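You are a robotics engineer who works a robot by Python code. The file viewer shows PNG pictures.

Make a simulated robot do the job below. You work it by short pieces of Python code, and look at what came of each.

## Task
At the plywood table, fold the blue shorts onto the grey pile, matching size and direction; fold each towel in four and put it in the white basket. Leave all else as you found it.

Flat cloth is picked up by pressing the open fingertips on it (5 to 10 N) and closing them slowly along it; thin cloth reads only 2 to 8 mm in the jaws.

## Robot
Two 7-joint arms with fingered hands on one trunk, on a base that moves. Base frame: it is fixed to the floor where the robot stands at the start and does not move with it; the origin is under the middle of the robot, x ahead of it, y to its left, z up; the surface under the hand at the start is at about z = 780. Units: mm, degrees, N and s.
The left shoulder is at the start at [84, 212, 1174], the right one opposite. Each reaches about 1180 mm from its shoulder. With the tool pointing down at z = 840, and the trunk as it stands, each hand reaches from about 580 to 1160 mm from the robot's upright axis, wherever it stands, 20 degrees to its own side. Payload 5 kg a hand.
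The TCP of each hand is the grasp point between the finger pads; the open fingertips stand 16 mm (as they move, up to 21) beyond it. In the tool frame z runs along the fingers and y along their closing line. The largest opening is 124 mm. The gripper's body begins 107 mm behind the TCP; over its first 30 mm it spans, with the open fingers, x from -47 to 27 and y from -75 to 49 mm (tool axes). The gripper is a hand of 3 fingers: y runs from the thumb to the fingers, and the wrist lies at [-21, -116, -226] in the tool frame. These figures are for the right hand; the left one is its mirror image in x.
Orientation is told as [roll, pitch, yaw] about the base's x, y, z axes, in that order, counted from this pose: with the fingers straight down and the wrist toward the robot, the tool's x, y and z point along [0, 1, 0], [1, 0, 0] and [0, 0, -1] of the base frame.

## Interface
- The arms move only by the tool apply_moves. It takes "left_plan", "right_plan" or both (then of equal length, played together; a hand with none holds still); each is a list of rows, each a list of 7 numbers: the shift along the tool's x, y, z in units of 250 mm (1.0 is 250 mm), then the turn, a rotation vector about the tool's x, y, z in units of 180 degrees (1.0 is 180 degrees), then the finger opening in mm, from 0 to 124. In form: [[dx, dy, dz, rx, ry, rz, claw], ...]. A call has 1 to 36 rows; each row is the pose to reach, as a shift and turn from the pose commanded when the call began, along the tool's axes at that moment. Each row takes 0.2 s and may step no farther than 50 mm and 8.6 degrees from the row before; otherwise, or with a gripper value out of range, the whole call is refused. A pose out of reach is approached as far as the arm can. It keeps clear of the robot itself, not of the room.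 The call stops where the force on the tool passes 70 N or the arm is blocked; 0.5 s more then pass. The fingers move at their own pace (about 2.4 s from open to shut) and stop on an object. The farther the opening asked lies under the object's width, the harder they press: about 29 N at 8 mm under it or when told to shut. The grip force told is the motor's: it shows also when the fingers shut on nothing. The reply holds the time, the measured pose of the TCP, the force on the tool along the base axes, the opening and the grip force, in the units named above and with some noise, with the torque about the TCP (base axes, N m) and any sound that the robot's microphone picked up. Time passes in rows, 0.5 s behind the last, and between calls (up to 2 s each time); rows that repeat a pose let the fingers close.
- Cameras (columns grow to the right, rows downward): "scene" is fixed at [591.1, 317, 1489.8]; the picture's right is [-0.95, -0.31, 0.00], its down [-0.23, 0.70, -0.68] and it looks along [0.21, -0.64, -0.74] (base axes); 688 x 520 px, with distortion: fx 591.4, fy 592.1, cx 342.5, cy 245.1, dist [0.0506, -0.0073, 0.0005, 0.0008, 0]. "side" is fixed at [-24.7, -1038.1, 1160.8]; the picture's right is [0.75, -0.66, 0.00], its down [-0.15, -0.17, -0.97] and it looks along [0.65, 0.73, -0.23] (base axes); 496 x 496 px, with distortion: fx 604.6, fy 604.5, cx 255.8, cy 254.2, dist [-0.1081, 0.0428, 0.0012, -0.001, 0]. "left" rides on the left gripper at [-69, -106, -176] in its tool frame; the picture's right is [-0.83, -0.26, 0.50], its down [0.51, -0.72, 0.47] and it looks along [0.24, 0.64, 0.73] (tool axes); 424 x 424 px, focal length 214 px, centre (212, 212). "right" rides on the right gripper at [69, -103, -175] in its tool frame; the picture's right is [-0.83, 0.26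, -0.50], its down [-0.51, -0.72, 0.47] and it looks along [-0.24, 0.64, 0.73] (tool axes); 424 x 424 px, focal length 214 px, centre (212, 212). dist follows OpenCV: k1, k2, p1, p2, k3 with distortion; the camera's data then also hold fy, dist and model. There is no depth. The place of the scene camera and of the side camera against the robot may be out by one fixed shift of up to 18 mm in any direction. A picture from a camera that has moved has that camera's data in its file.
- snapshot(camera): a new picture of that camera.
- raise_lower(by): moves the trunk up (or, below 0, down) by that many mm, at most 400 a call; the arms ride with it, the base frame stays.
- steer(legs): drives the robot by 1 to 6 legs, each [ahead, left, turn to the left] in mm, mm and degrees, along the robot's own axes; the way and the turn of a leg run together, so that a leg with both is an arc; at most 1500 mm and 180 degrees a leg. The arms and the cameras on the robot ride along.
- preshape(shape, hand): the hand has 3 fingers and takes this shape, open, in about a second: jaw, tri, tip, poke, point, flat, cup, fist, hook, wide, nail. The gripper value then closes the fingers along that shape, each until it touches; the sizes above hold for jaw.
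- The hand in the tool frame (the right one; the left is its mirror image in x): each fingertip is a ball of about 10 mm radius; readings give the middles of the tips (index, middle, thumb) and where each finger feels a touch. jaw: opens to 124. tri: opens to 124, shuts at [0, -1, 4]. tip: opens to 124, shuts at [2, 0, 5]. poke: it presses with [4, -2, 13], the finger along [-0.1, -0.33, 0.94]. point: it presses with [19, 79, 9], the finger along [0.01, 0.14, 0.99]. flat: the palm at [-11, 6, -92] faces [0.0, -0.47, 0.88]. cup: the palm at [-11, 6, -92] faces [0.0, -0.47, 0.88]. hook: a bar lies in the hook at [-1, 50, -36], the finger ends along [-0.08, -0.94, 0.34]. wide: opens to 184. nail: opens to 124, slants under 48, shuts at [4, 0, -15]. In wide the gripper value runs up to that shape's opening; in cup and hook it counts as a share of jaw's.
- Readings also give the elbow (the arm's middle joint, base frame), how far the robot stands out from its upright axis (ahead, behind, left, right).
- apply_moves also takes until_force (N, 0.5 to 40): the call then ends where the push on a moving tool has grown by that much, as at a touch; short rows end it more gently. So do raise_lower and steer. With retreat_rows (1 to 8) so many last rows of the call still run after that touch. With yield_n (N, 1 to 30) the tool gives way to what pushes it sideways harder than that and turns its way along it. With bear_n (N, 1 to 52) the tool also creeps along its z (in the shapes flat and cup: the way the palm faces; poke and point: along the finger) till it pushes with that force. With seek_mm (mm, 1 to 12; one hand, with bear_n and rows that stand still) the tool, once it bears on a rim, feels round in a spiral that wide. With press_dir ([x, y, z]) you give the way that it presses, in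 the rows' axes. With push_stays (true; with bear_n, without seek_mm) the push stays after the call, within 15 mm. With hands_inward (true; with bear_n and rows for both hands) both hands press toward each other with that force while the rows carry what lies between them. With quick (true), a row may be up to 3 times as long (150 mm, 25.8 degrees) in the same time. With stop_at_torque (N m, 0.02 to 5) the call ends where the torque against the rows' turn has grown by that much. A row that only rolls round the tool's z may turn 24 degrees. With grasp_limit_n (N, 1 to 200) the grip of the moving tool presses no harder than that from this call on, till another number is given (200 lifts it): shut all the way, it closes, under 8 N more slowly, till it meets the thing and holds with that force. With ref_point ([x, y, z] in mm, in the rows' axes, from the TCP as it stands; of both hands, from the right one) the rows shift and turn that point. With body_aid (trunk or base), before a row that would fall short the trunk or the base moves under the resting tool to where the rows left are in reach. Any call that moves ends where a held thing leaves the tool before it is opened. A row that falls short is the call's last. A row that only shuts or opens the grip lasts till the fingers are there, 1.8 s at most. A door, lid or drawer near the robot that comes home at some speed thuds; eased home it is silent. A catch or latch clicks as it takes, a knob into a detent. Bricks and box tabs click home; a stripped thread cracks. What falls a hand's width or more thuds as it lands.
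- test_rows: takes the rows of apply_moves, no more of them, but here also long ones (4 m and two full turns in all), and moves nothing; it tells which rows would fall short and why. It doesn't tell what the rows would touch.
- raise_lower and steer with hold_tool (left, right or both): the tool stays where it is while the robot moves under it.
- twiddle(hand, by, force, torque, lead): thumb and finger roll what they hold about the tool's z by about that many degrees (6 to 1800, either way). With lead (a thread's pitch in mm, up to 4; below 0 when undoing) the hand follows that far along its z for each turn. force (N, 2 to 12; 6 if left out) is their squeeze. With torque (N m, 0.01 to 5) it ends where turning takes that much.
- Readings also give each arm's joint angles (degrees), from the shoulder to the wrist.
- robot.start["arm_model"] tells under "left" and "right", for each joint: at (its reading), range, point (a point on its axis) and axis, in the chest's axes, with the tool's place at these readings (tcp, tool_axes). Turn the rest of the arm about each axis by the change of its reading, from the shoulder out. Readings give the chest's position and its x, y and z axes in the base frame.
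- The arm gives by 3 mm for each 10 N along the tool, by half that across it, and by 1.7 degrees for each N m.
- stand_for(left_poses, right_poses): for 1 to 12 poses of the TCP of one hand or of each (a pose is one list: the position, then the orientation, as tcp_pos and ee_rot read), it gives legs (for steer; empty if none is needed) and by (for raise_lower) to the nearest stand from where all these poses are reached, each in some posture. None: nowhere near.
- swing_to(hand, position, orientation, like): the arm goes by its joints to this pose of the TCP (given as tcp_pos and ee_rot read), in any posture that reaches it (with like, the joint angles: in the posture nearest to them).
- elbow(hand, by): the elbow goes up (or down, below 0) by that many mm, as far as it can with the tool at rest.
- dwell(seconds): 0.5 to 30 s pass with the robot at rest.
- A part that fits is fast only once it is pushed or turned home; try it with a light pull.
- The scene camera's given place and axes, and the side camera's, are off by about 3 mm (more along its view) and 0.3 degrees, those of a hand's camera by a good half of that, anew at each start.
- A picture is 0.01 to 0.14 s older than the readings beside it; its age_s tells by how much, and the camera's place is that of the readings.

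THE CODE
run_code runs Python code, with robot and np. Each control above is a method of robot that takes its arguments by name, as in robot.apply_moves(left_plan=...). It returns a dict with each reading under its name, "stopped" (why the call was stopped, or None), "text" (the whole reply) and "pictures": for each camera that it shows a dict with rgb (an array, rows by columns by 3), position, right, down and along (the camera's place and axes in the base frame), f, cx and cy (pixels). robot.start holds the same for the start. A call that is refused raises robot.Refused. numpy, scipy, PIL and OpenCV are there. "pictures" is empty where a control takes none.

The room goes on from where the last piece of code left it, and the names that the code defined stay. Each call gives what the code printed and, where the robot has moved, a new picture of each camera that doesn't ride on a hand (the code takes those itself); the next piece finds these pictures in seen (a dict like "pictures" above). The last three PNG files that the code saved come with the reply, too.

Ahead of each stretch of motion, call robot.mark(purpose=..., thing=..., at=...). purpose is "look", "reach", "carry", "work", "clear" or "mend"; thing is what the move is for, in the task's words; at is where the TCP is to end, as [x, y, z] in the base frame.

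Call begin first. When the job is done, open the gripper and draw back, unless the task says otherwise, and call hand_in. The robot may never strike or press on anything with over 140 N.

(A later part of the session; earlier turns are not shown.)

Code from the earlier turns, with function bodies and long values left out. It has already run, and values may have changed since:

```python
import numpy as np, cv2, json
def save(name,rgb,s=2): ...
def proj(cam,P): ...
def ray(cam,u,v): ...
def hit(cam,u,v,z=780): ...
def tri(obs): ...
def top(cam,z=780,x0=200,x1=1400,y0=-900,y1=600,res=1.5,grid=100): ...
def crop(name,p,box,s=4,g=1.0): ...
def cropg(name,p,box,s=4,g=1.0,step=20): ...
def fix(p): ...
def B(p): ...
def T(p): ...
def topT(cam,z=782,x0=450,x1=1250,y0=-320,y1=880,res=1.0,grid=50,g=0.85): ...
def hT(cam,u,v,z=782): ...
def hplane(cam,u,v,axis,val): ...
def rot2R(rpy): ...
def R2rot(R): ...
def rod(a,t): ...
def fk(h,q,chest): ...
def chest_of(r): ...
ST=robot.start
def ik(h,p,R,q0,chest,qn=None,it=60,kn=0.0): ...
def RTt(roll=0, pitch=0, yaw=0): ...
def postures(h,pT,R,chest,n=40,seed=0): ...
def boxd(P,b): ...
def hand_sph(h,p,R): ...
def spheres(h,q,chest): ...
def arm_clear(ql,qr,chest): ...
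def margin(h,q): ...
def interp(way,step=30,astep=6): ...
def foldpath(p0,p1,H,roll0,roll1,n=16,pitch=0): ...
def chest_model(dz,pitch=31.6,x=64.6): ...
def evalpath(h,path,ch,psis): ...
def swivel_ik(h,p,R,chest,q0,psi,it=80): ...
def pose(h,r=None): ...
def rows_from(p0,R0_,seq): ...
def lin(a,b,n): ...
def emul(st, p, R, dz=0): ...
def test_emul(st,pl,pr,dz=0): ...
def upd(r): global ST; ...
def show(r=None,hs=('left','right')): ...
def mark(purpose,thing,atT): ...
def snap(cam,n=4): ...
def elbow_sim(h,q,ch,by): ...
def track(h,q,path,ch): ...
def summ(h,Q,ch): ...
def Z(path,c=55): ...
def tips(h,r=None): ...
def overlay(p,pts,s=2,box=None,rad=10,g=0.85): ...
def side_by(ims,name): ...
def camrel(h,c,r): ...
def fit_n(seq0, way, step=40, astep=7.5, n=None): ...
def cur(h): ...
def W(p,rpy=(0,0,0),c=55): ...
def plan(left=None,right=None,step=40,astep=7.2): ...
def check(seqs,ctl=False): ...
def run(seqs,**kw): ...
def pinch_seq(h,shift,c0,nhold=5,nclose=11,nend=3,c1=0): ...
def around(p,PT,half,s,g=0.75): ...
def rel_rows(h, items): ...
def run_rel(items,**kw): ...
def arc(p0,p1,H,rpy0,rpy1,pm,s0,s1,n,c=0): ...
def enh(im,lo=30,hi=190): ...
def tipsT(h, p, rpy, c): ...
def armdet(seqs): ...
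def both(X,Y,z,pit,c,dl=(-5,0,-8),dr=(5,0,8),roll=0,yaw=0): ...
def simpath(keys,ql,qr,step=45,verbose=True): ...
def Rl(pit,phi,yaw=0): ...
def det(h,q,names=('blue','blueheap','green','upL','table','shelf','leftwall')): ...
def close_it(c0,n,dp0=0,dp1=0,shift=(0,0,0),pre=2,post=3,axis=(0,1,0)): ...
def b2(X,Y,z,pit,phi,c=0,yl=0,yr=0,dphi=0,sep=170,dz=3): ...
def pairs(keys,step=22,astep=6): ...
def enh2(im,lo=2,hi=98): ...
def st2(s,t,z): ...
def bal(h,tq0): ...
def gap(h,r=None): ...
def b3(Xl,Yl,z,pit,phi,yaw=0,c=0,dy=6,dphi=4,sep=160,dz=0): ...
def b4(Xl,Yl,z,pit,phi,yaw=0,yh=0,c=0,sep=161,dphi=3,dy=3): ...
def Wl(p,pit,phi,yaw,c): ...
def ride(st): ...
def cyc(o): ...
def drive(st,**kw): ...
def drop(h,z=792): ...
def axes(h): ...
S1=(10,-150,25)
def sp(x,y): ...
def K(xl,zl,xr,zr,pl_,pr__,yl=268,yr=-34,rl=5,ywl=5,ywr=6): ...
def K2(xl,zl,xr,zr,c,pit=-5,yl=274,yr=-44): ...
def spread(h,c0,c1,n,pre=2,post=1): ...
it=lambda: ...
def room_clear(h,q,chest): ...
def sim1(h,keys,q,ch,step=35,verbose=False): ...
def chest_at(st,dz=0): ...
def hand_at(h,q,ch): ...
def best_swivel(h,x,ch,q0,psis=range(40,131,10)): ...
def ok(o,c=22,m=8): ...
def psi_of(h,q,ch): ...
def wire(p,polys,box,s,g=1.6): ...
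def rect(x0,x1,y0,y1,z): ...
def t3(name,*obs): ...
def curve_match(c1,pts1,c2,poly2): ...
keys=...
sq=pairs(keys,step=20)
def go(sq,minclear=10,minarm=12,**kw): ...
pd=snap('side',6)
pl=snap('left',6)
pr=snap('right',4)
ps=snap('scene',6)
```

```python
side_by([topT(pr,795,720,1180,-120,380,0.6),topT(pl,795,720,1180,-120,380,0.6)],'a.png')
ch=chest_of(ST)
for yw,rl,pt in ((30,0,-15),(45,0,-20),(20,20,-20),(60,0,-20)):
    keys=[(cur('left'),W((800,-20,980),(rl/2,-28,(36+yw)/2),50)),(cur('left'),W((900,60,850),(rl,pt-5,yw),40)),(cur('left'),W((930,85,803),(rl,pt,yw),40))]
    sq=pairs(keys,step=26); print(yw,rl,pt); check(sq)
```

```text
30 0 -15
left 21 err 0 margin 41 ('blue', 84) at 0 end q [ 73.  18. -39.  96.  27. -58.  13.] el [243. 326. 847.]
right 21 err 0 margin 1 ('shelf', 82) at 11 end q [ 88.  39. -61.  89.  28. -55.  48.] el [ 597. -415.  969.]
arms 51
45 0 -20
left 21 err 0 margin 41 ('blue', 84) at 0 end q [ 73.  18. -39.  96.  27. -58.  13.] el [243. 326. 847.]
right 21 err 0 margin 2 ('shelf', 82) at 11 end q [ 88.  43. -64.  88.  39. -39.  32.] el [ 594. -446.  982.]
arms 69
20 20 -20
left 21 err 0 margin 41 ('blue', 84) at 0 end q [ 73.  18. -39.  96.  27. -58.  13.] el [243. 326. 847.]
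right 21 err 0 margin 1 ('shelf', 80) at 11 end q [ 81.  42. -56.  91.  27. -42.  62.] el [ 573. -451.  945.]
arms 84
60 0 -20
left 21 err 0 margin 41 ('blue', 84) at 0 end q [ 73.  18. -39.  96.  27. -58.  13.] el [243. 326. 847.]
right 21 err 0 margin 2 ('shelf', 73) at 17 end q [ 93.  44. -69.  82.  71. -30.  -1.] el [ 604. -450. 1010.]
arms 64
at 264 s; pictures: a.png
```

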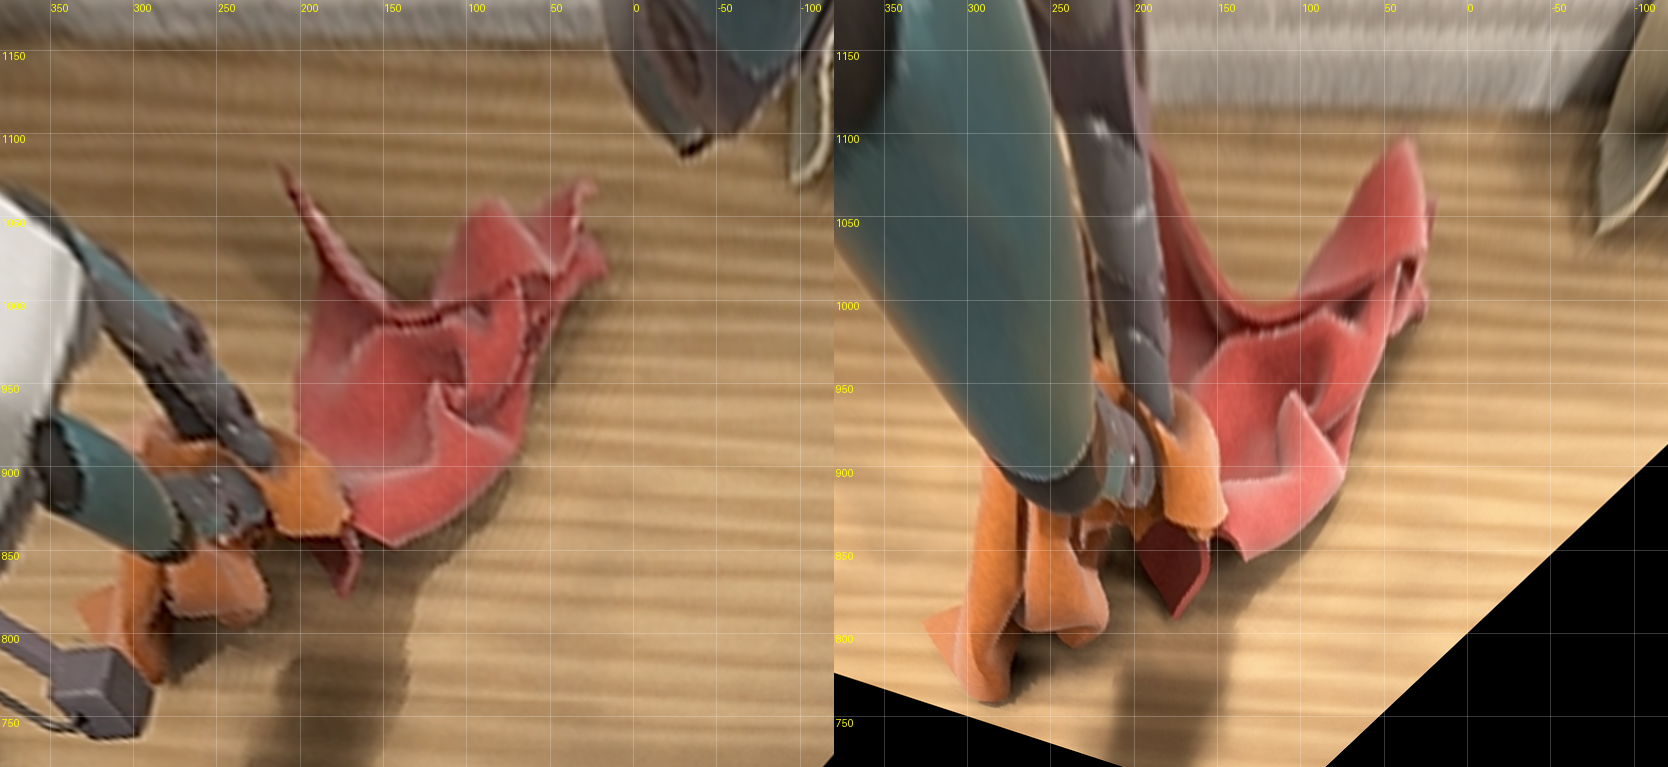

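```python
keys=[(W((820,185,868),(2,-24,-7),0),W((800,-20,985),(3,-28,38),50)),(W((812,195,872),(2,-24,-7),0),W((905,85,865),(5,-14,40),40)),(W((810,198,872),(2,-24,-7),0),W((925,112,812),(5,-6,40),35))]
sq=pairs(keys,step=26); check(sq)
mark('mend','red towel, hold it down',(925,112,803))
r=run(sq)
r=run_rel({'right':[([0,0,0],[0,0,0],35)]*6},bear_n=4,push_stays=True)
pr=snap('right',3); pd=snap('side',3)
side_by([cropg(None,pr,(0,100,324,424),3,0.7,0),cropg(None,pd,(275,220,496,365),4,0.7,0)],'a.png')
```

```text
left 20 err 0 margin 41 ('blue', 70) at 18 end q [ 73.  20. -37.  99.  29. -58.  12.] el [226. 343. 849.]
right 20 err 0 margin 2 ('shelf', 44) at 18 end q [ 94.  36. -64.  81.  52. -54.  29.] el [ 616. -387. 1000.]
arms 69
t 268.4 stopped None base [-79.5, -127.8, -9.7] chest [-13.2, -141.7, 1184.9]
  left T [809.1 198.2 872.9] rpy [  1.8 -24.1  -6.9] F [ 0.6 -0.8 -0.9] w 6.7 g 29.3 el [225. 342. 849.] q [ 72.  20. -37.  99.  29. -58.  12.] ('blue', 70)
  right T [924.6 112.  813.2] rpy [ 5.2 -6.1 40.2] F [0.2 0.9 1.7] w 35.9 g 0.1 el [ 614. -387.  997.] q [ 93.  36. -63.  80.  52. -54.  28.] ('shelf', 43)
  extra {"left joints allow a turn about the tool's z of": [190.0, -130.0], "right joints allow a turn about the tool's z of": [150.0, -100.0]}
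t 269.8 stopped None base [-79.5, -127.8, -9.6] chest [-13.5, -141.7, 1184.9]
  right T [924.3 111.8 809.6] rpy [ 5.1 -6.3 40.1] F [0.2 1.  2.1] w 35.9 g 0.0 el [ 613. -387.  995.] q [ 93.  36. -63.  80.  52. -53.  28.] ('shelf', 47)
  extra {'left_mean force': [0.16, -0.91, -1.28], 'right_mean force': [0.63, 0.54, 1.75], 'right_still pressing with': 4, "right joints allow a turn about the tool's z of": [150.0, -100.0]}
   tq [-7.9 -7.9 -4. ] tips [[8.2, 27.3, 5.4], [-16.3, 26.2, 4.6], [0.5, -28.1, 1.8]]
at 270 s; pictures: scene, side, a.png
```

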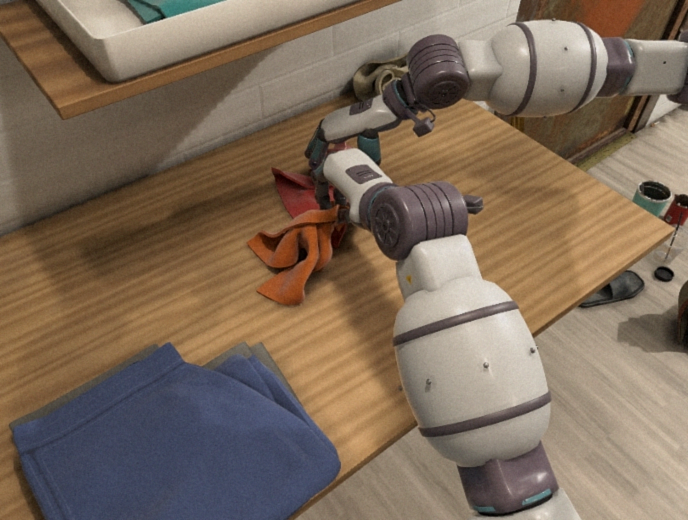

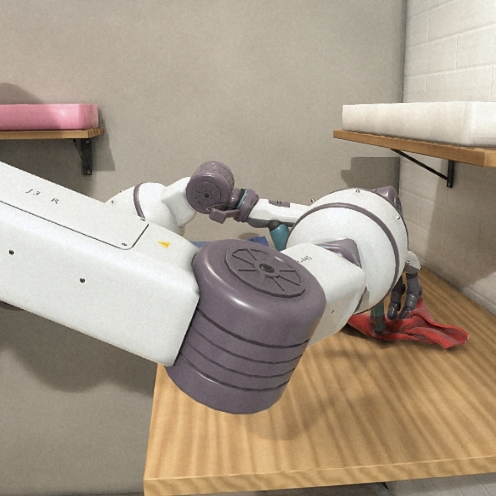

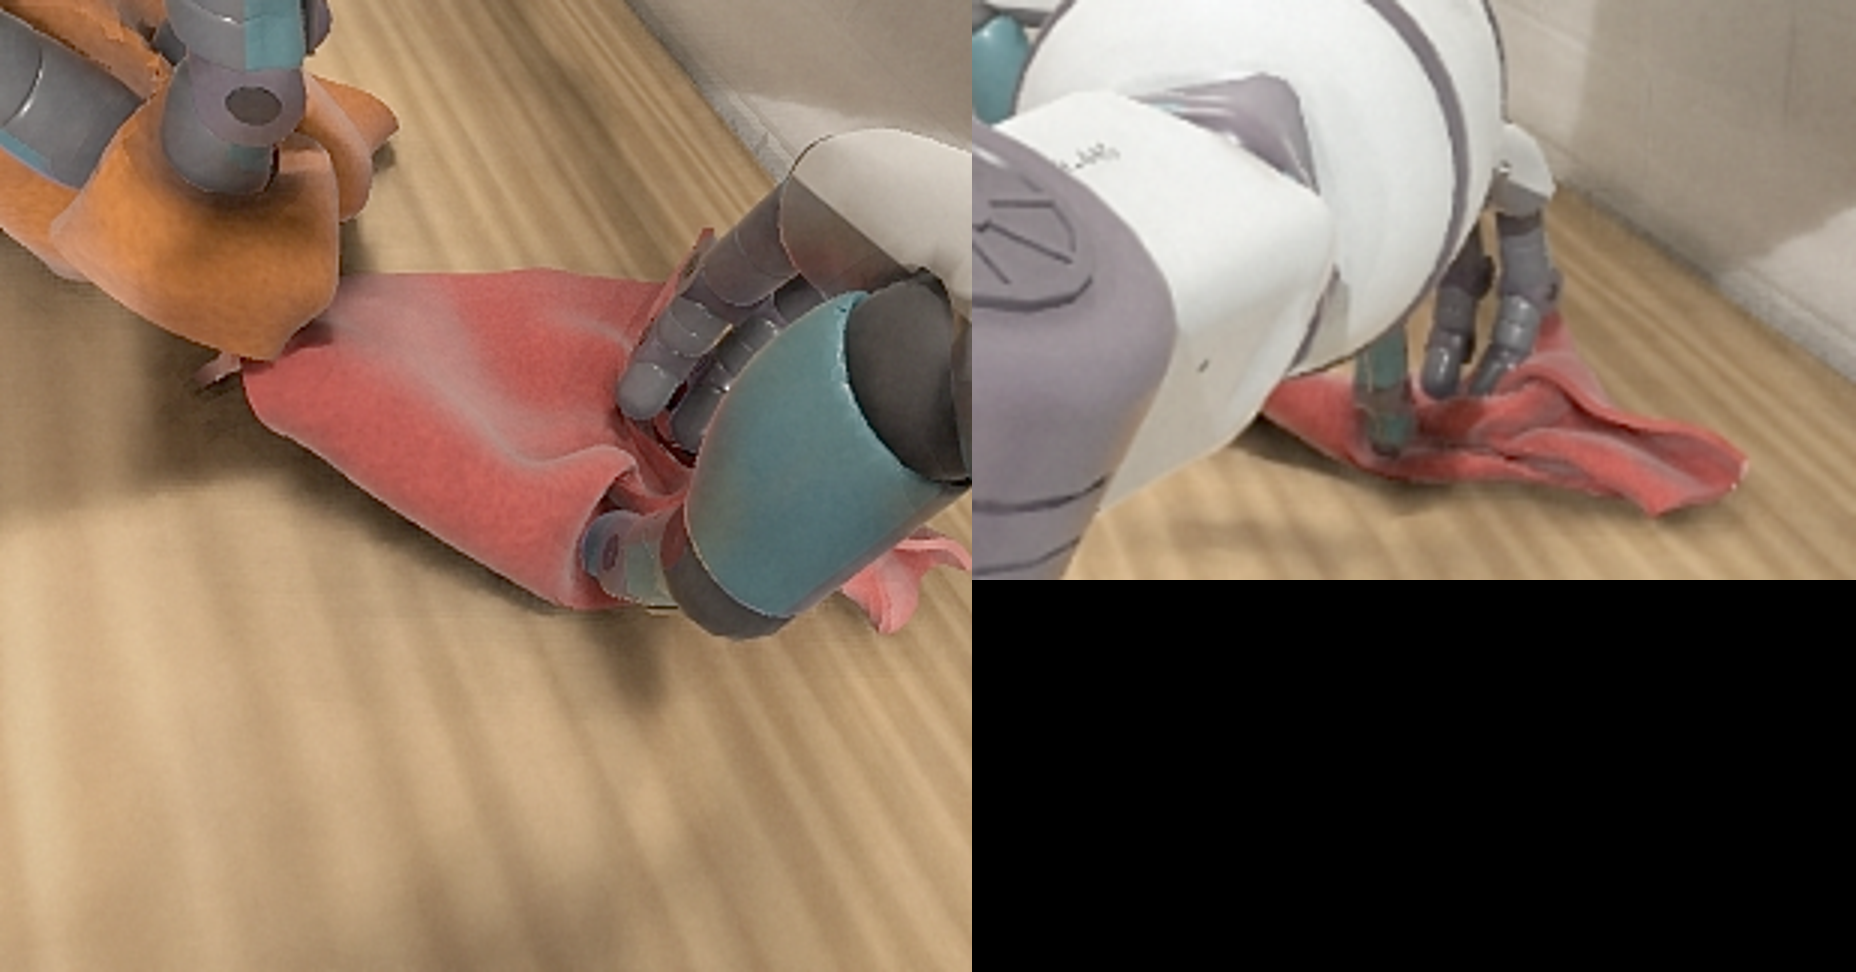

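```python
sq={'left':lin(cur('left'),W((775,232,975),(2,-26,-7),0),8)}
mark('carry','orange towel',(775,232,975))
r=go(sq); print(gap('left'),ST['right_contact_force'])
pr=snap('right',3); pl=snap('left',3); ps=snap('scene',3)
side_by([cropg(None,pr,(0,0,424,424),2,0.7,0),cropg(None,pl,(0,0,424,424),2,0.7,0)],'a.png')
around(ps,(790,230,880),100,5,0.6).save('b.png')
```

```text
left 8 err 0 margin 38 ('blue', 60) at 5 end q [ 77.  25. -33. 106.  35. -65.  13.] el [223. 382. 883.]
arms 74
t 272.6 stopped None base [-79.5, -127.8, -9.6] chest [-13.4, -141.6, 1184.9]
  left T [775.3 232.6 973.9] rpy [  2.4 -26.2  -7. ] F [ 0.7 -0.7 -1.9] w 6.3 g 29.1 el [222. 380. 881.] q [ 76.  24. -33. 106.  35. -65.  12.] ('blue', 60)
  extra {'right_still pressing with': 4, "left joints allow a turn about the tool's z of": [200.0, -120.0]}
[19.1 20.4] [0.2, 0.7, 0.9]
at 273 s; pictures: scene, side, a.png, b.png
```

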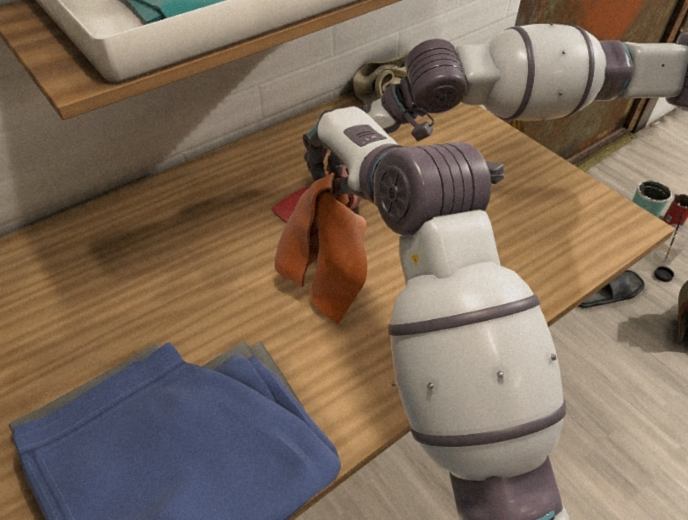

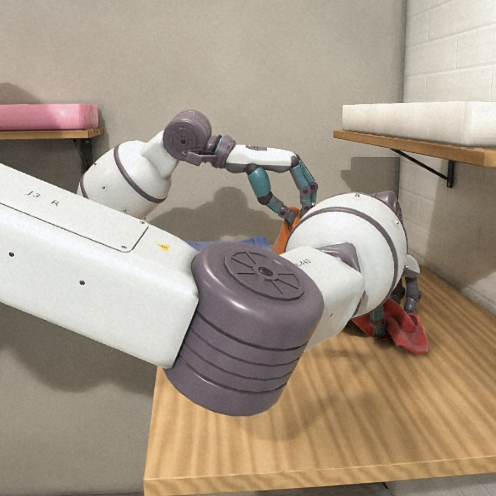

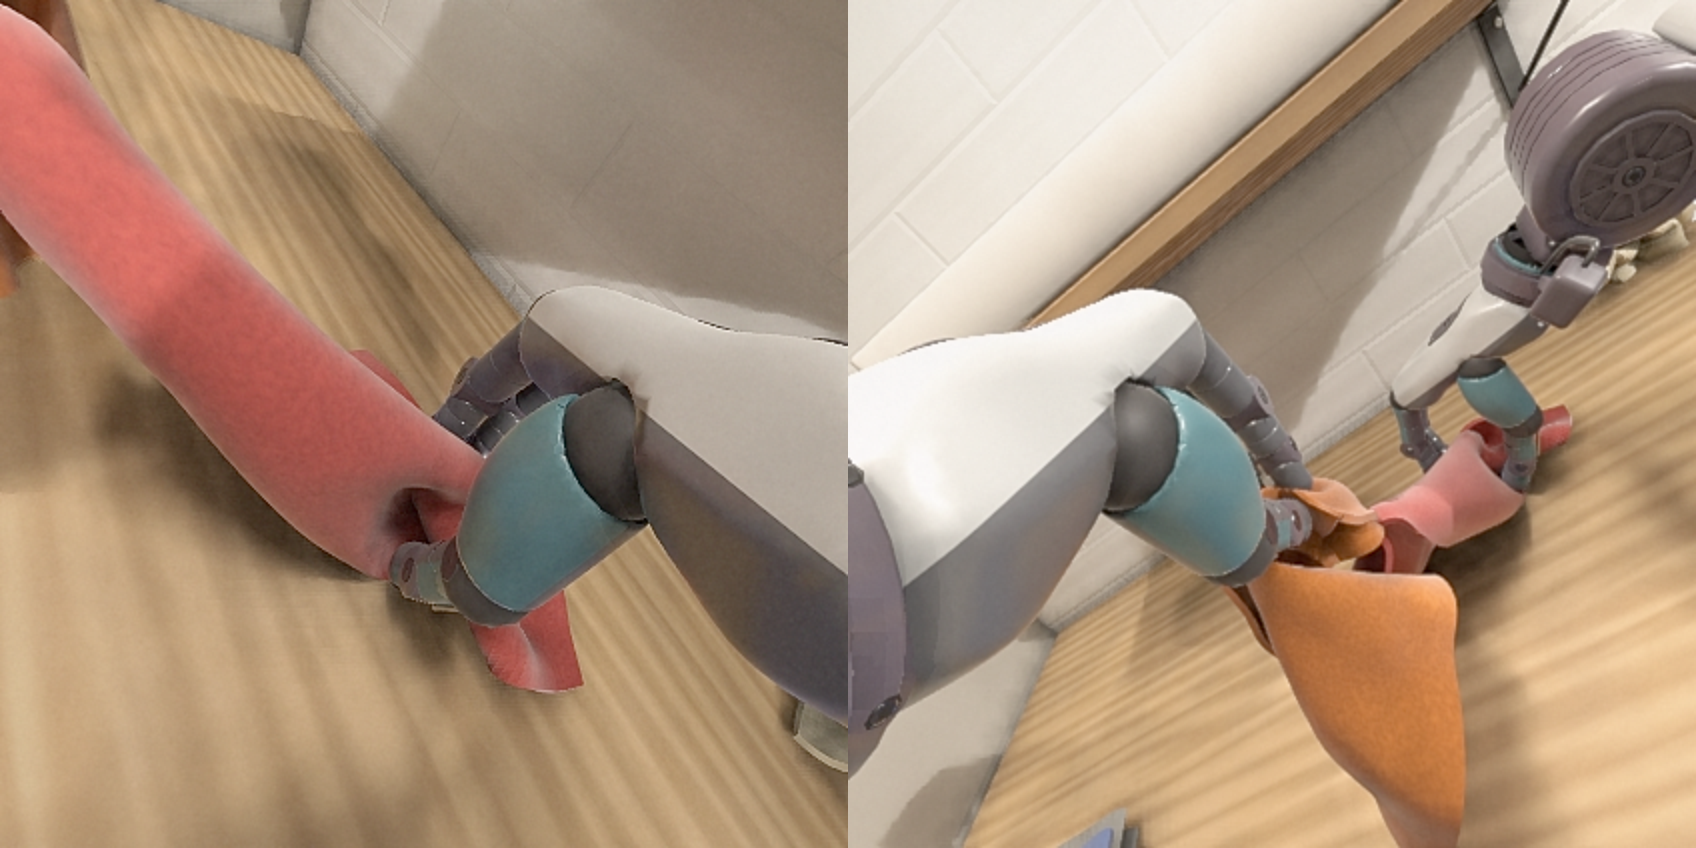

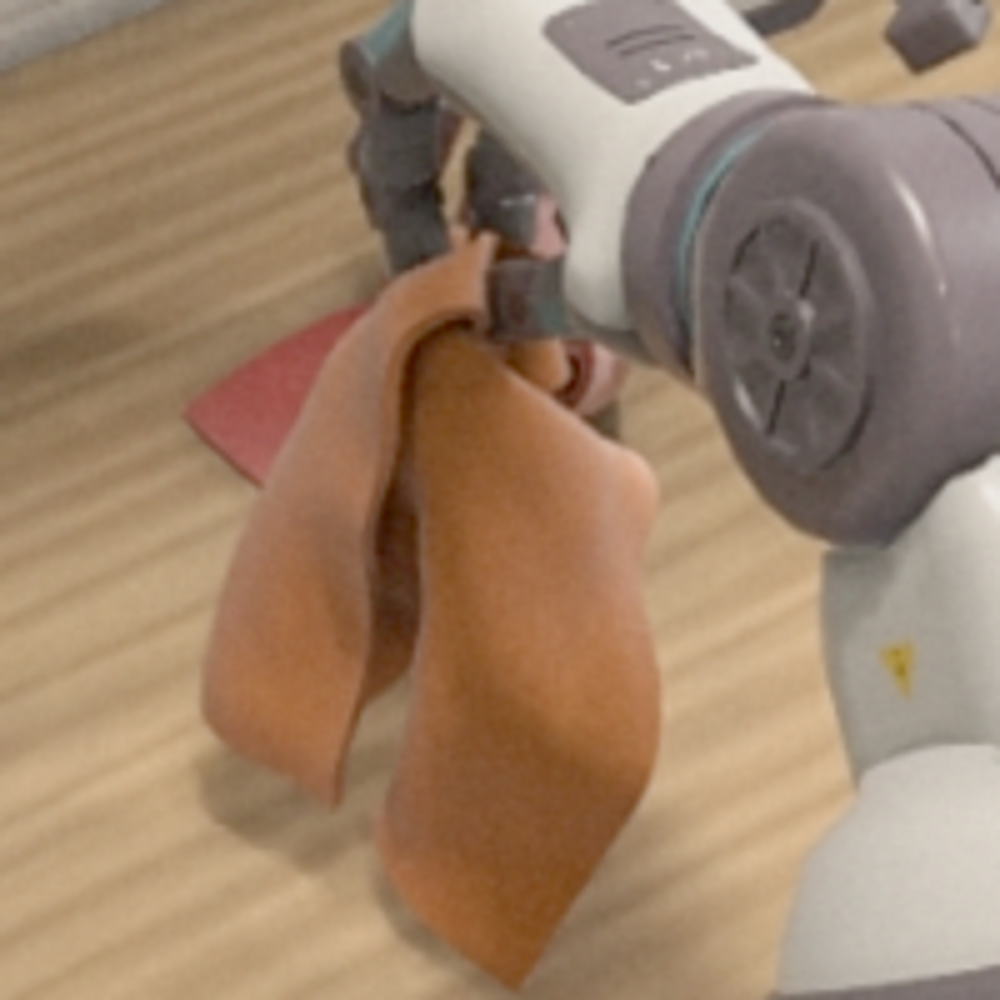

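```python
pl=snap('left',8); pd=snap('side',6)
side_by([cropg(None,pl,(190,220,320,310),9,0.6,0),cropg(None,pd,(255,170,335,270),8,0.7,0)],'a.png')
print(ST['text'])
```

```text
t: 272.6
left_tcp_pos: [768.5, -254.1, 973.9]
left_ee_rot: [2.4, -26.2, -42.0]
left_contact_force: [0.2, -1.0, -1.9]
left_wrist_torque: [-0.07, -0.12, 0.07]
left_grip_width: 6.3
left_grasp_force: 29.1
left_shape: jaw
left_fingertips: [[-8.9, 11.3, 3.5], [15.4, 12.6, 5.3], [-1.0, -7.8, 0.5]]
left_joint angles: [76.4, 24.5, -32.7, 105.9, 34.8, -65.3, 12.5]
left_elbow: [400.1, 184.1, 881.0]
right_tcp_pos: [821.6, -437.5, 804.5]
right_ee_rot: [5.2, -6.2, 5.1]
right_contact_force: [0.2, 0.7, 0.9]
right_still pressing with: 4
right_wrist_torque: [-0.06, 0.06, -0.03]
right_grip_width: 35.9
right_grasp_force: 0.1
right_shape: jaw
right_fingertips: [[8.2, 27.3, 5.4], [-15.1, 26.8, 5.4], [0.6, -29.4, 3.1]]
right_joint angles: [92.7, 36.0, -62.8, 80.2, 51.6, -53.1, 28.3]
right_elbow: [281.0, -667.9, 993.1]
left joints allow a turn about the tool's z of: [200.0, -120.0]
trunk travel left (down, up): [-368.0, 195.0]
robot x, y, heading: [-79.5, -127.8, -9.6]
stands out: [1020.0, 280.0, 480.0, 560.0]
chest position: [-13.4, -141.6, 1184.9]
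chest axes: [[0.839, -0.1472, -0.5239], [0.1728, 0.985, -0.0001], [0.516, -0.0904, 0.8518]]
at 274 s; pictures: a.png
```

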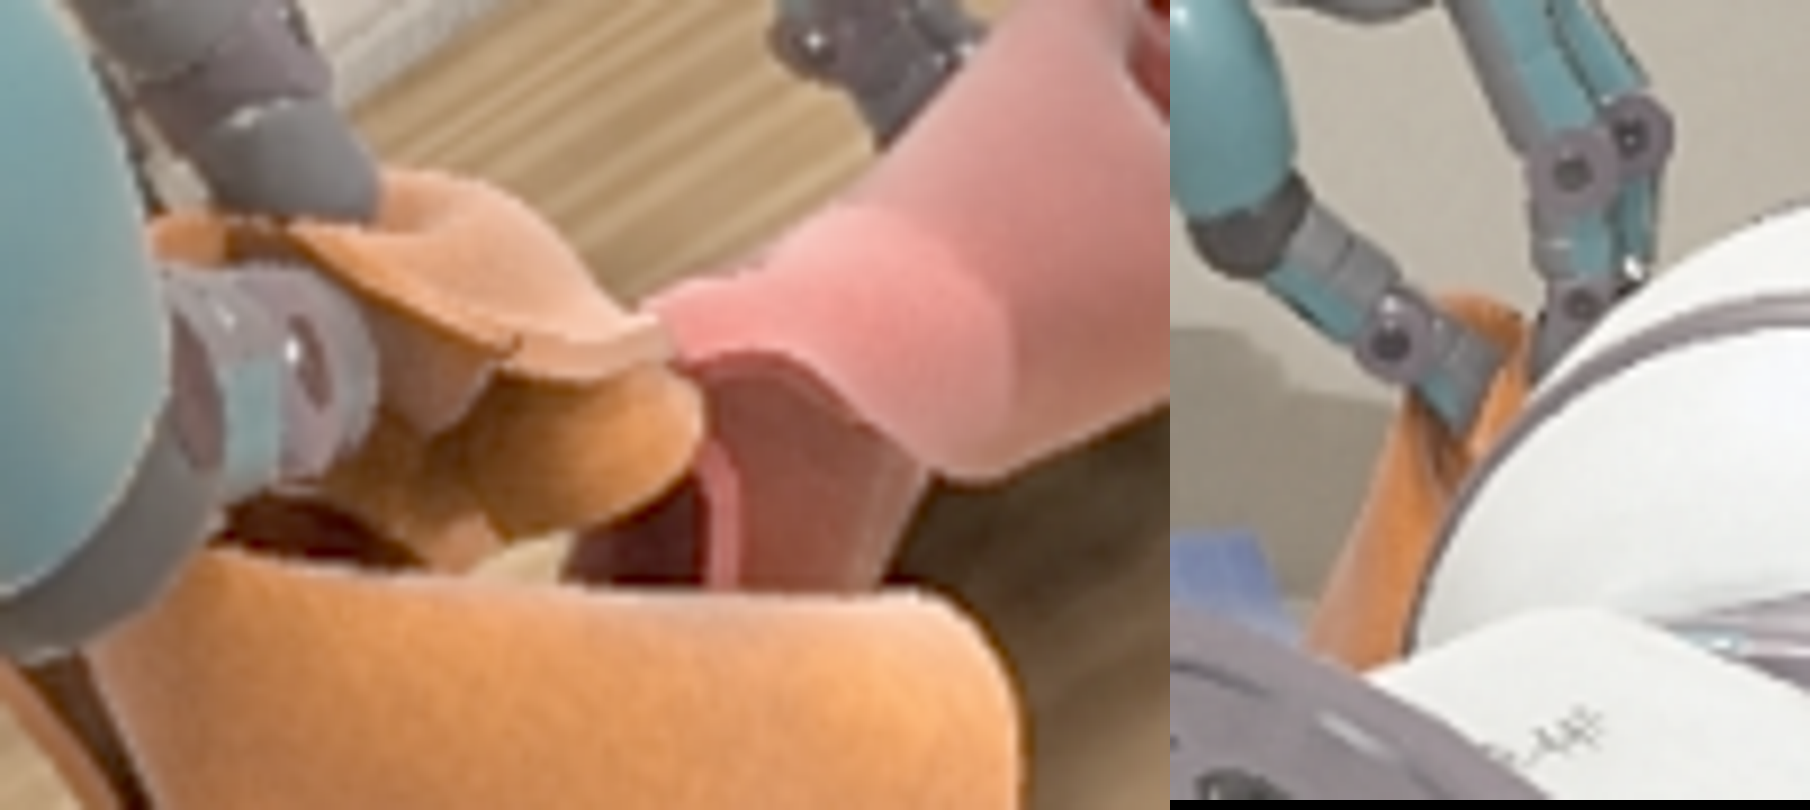

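```python
mark('mend','red towel, hold it down',(924,112,800))
r=run_rel({'right':[([0,0,0],[0,0,0],35)]*6},bear_n=10,push_stays=True)
sq={'left':lin(cur('left'),W((742,262,1030),(2,-28,-7),0),8)}
mark('mend','orange towel, pull free',(742,262,1030))
r=go(sq,until_force=5); print(gap('left'),ST['right_contact_force'])
pr=snap('right',2); pl=snap('left',2); ps=snap('scene',2)
side_by([cropg(None,pr,(0,0,424,424),2,0.7,0),cropg(None,pl,(0,0,424,424),2,0.7,0)],'a.png')
around(ps,(760,250,930),100,5,0.6).save('b.png')
```

```text
t 275.8 stopped None base [-79.5, -127.8, -9.6] chest [-14.0, -141.6, 1184.9]
  right T [924.5 114.2 800.9] rpy [ 5.2 -6.2 40.1] F [0.2 1.1 7.2] w 28.9 g 2.3 el [ 612. -383.  991.] q [ 92.  36. -63.  80.  51. -53.  28.] ('shelf', 54)
  extra {'left_mean force': [0.05, -1.07, -1.74], 'right_mean force': [-0.91, 0.27, 7.07], 'right_still pressing with': 10, "right joints allow a turn about the tool's z of": [140.0, -100.0]}
   tq [-19.6   7.   -6. ] tips [[8.1, 22.5, 4.9], [-15.4, 24.3, 3.9], [0.6, -19.6, 2.3]]
left 8 err 0 margin 34 ('blueheap', 45) at 7 end q [ 78.  28. -29. 110.  40. -68.  12.] el [206. 408. 901.]
arms 118
t 278.8 stopped stopped in row 7 (left hand): the force on the tool changed by as much as was asked; the commanded pose now lies on the row's line, as far along as the tool got base [-79.5, -127.8, -9.6] chest [-14.1, -141.6, 1184.9]
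  left T [ 752.2  252.1 1012.3] rpy [  2.  -27.1  -7.2] F [ 2.  -2.  -3.3] w 5.9 g 28.8 el [212. 400. 895.] q [ 78.  27. -30. 109.  39. -67.  12.] ('blueheap', 49)
  extra {'right_still pressing with': 10, "left joints allow a turn about the tool's z of": [200.0, -110.0], 'stopped in row 7 (left hand)': "the force on the tool changed by as much as was asked; the commanded pose now lies on the row's line, as far along as the tool got"}
[19.7 20.4] [-0.2, 2.1, 10.5]
at 279 s; pictures: scene, side, a.png, b.png
```

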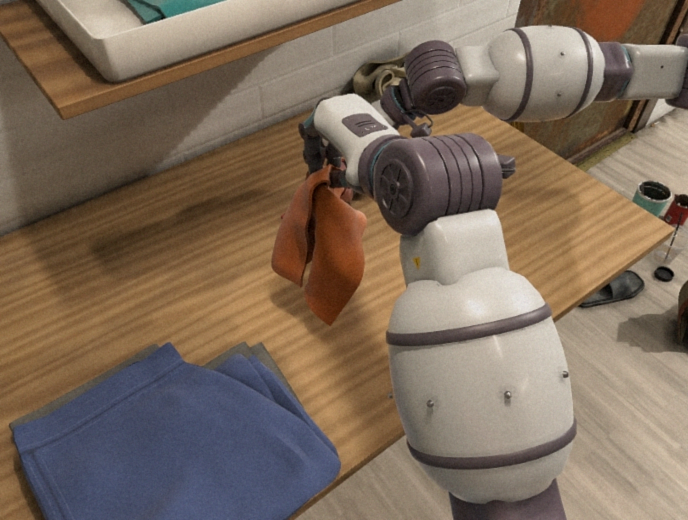

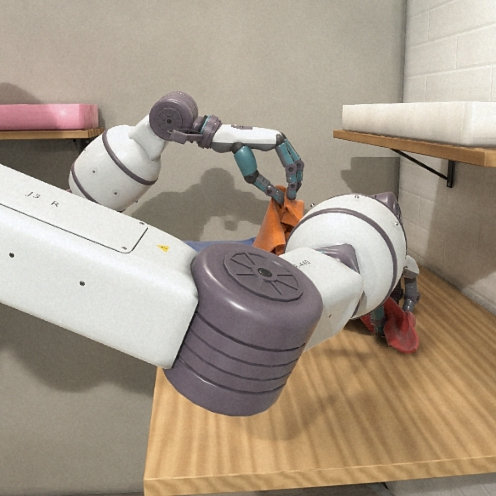

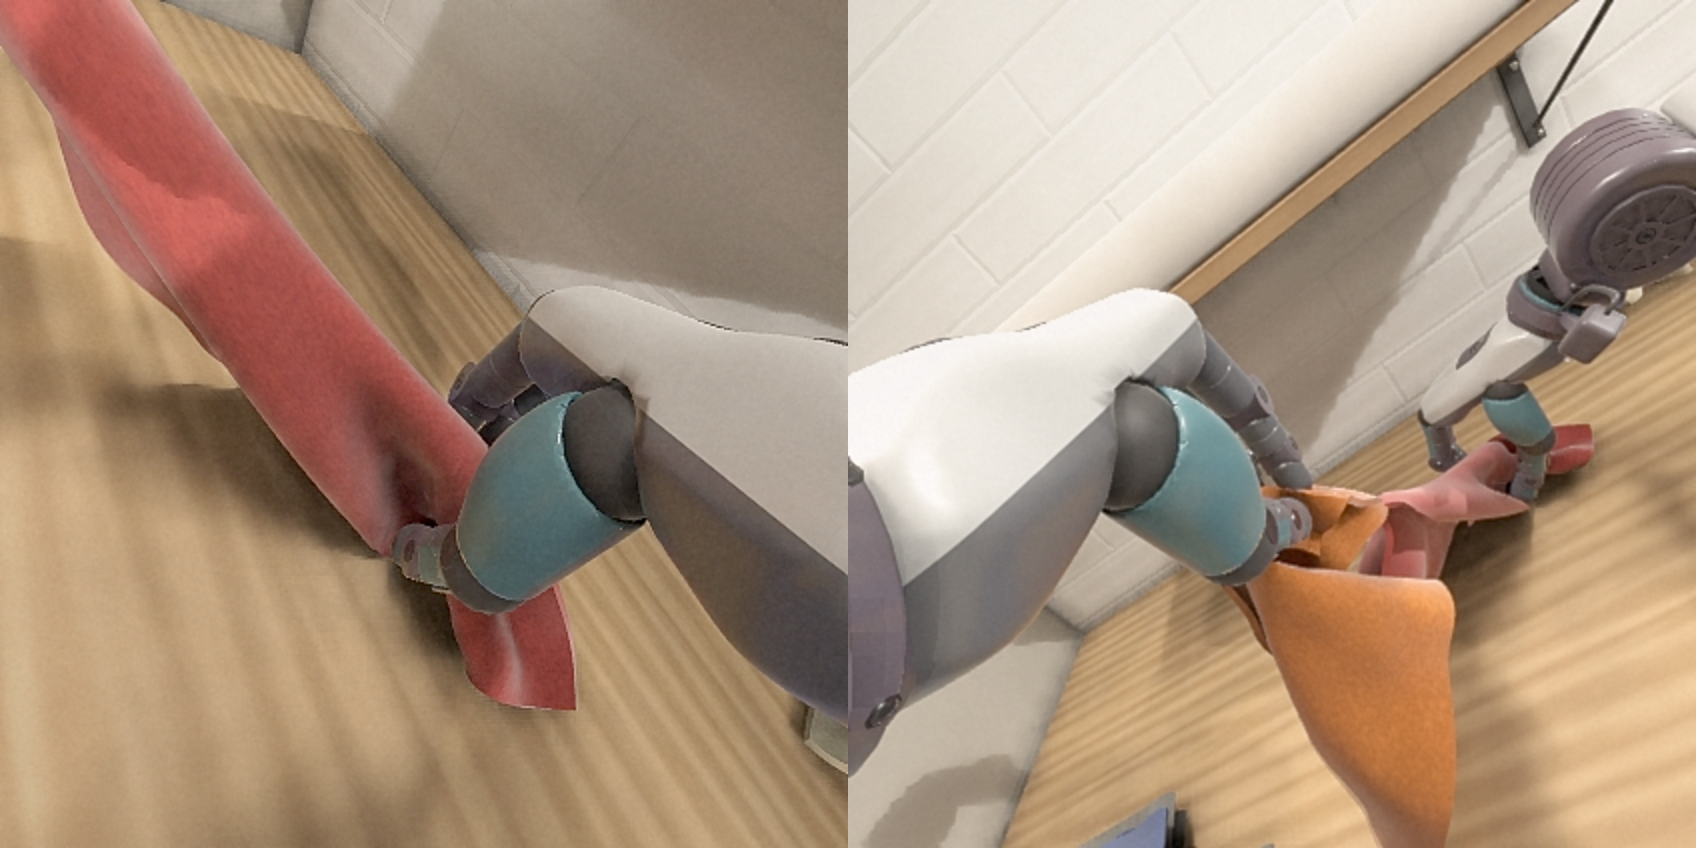

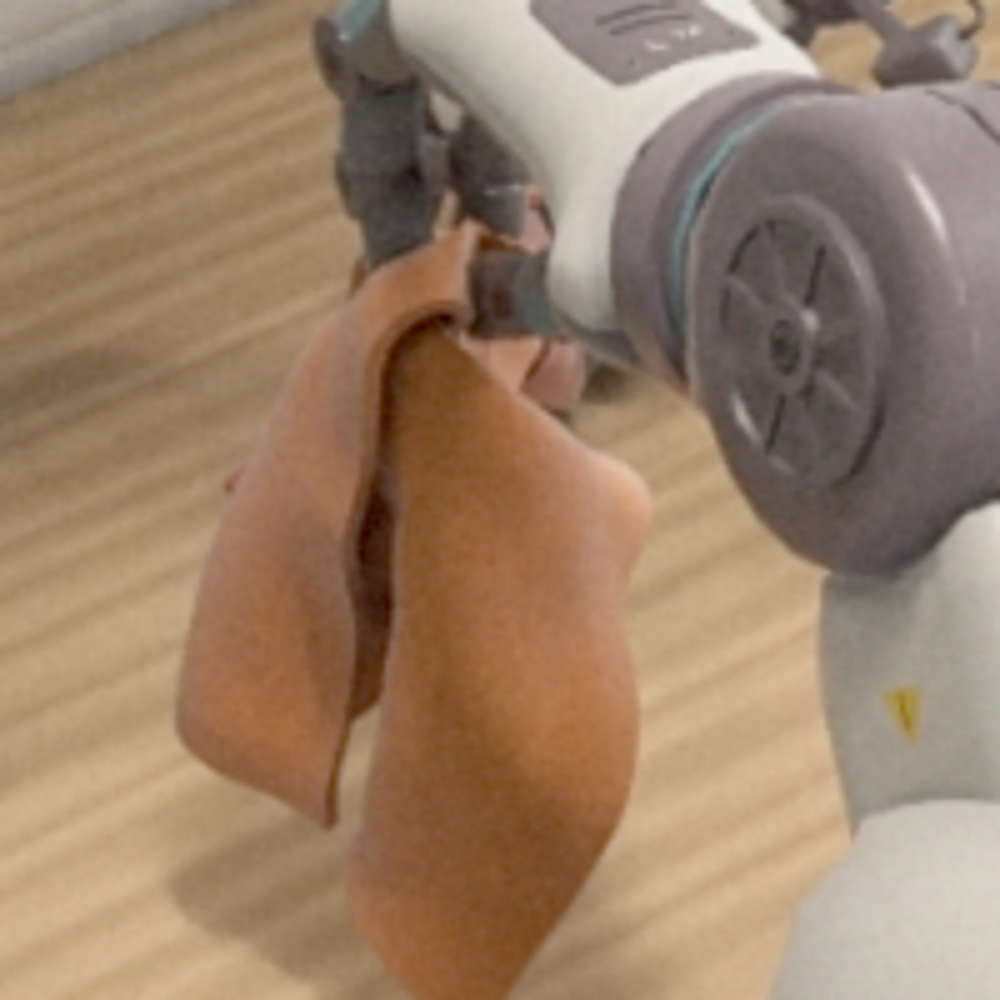

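```python
mark('mend','red towel, hold it down',(924,114,799))
r=run_rel({'right':[([0,0,0],[0,0,0],30)]*4},bear_n=20,push_stays=True)
sq={'left':lin(cur('left'),W((718,280,1055),(2,-28,-7),0),7)}
mark('mend','orange towel, pull free',(718,280,1055))
r=go(sq,until_force=10); print(gap('left'),ST['right_contact_force'])
pr=snap('right',2); pl=snap('left',3); ps=snap('scene',2)
side_by([cropg(None,pr,(0,0,424,424),2,0.7,0),cropg(None,pl,(170,170,382,382),4,0.7,0)],'a.png')
```

```text
t 280.9 stopped None base [-79.5, -127.8, -9.6] chest [-15.0, -141.0, 1185.1]
  right T [924.4 116.9 800.8] rpy [ 5.4 -6.1 40.1] F [ 0.8  2.7 21.1] w 31.1 g 0.1 el [ 613. -380.  990.] q [ 92.  35. -63.  79.  52. -53.  28.] ('shelf', 53)
  extra {'left_mean force': [0.78, -2.78, -3.63], 'right_mean force': [0.35, 1.62, 18.56], 'right_still pressing with': 20, "right joints allow a turn about the tool's z of": [140.0, -90.0]}
   tq [-29.   43.2  -4. ] tips [[8.8, 25.0, 4.9], [-15.2, 23.3, 4.8], [1.0, -21.9, 2.2]]
left 7 err 0 margin 32 ('blueheap', 40) at 6 end q [ 78.  31. -27. 112.  43. -70.  12.] el [193. 424. 912.]
arms 155
t 284.7 stopped None base [-79.5, -127.8, -9.7] chest [-15.3, -140.7, 1185.1]
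  left T [ 718.9  280.7 1054.6] rpy [  2.  -28.1  -7. ] F [ 0.4 -0.7 -0.4] w 5.9 g 29.4 el [195. 424. 911.] q [ 78.  31. -27. 112.  43. -70.  12.] ('blueheap', 40)
  extra {'right_still pressing with': 20, 'right_touch': [None, None, [1.6, -29.3, 16.7]], "left joints allow a turn about the tool's z of": [200.0, -80.0]}
[19.7 20.4] [2.4, 0.6, 20.6]
at 285 s; pictures: scene, side, a.png
```

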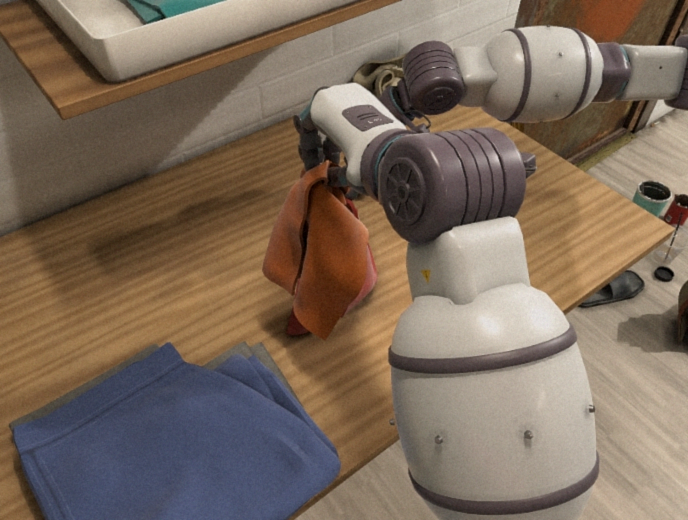

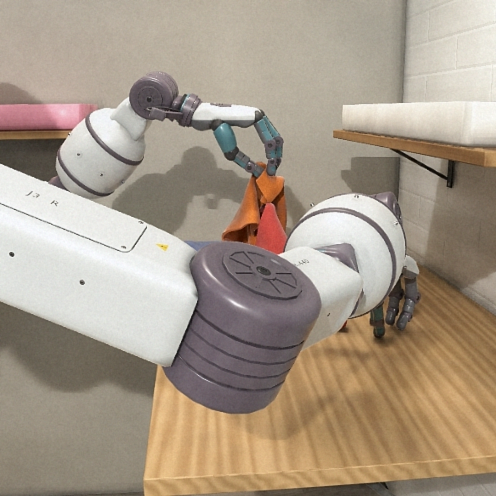

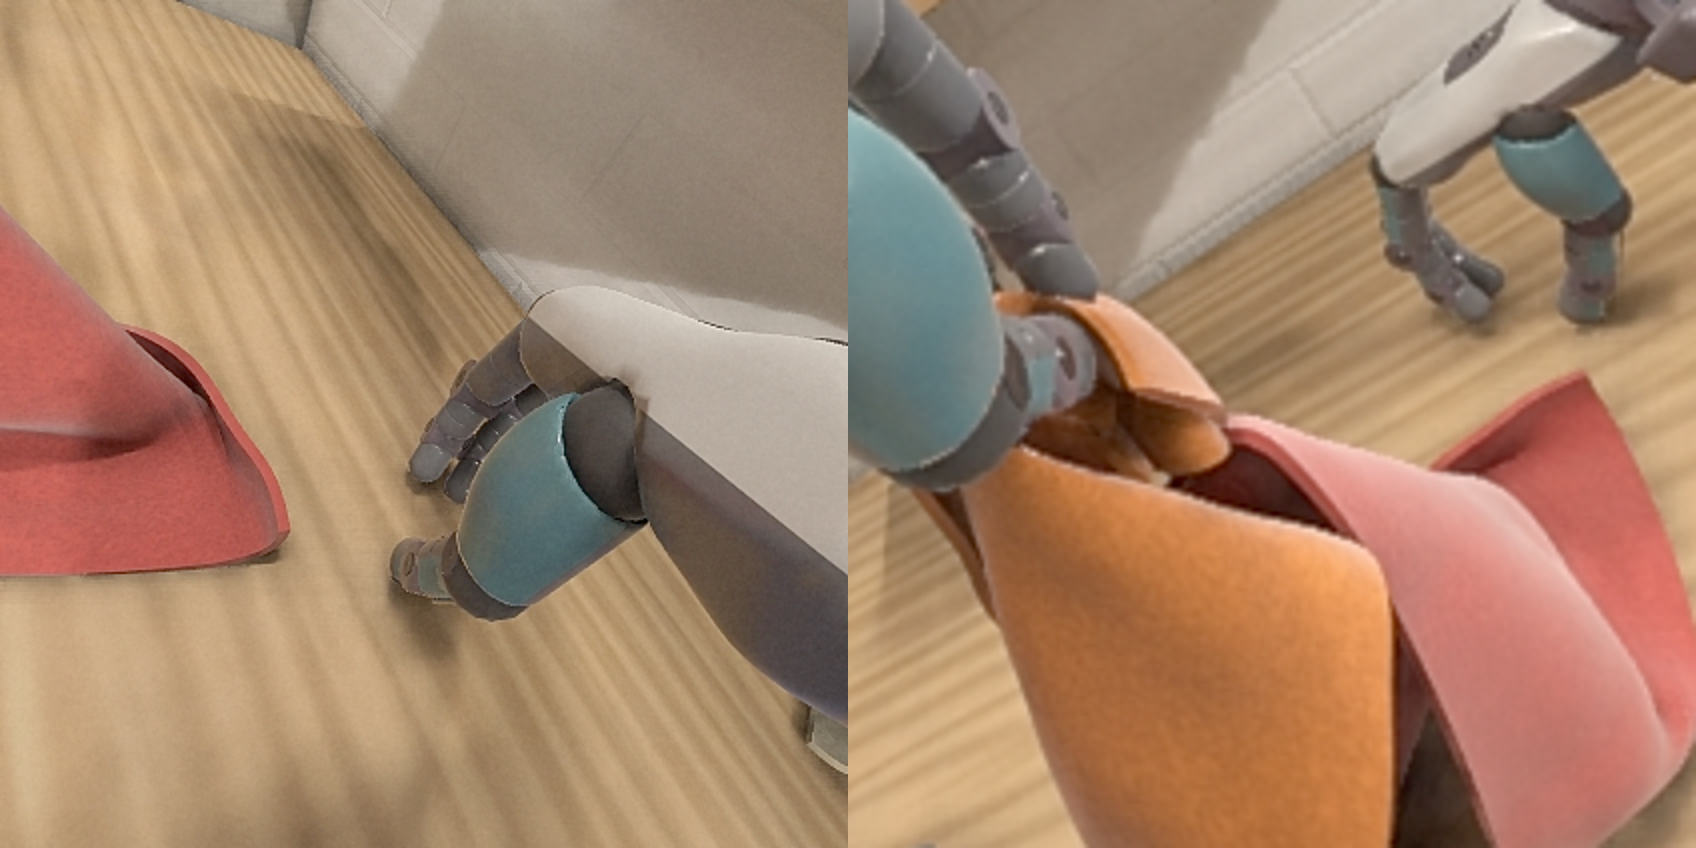

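```python
pd=snap('side',8); pl=snap('left',8); ps=snap('scene',4)
side_by([cropg(None,pd,(215,145,305,255),9,0.7,10),cropg(None,pl,(200,230,310,330),9,0.55,10)],'a.png')
around(ps,(730,270,930),100,5,0.6).save('b.png')
```

```text
at 286 s; pictures: a.png, b.png
```

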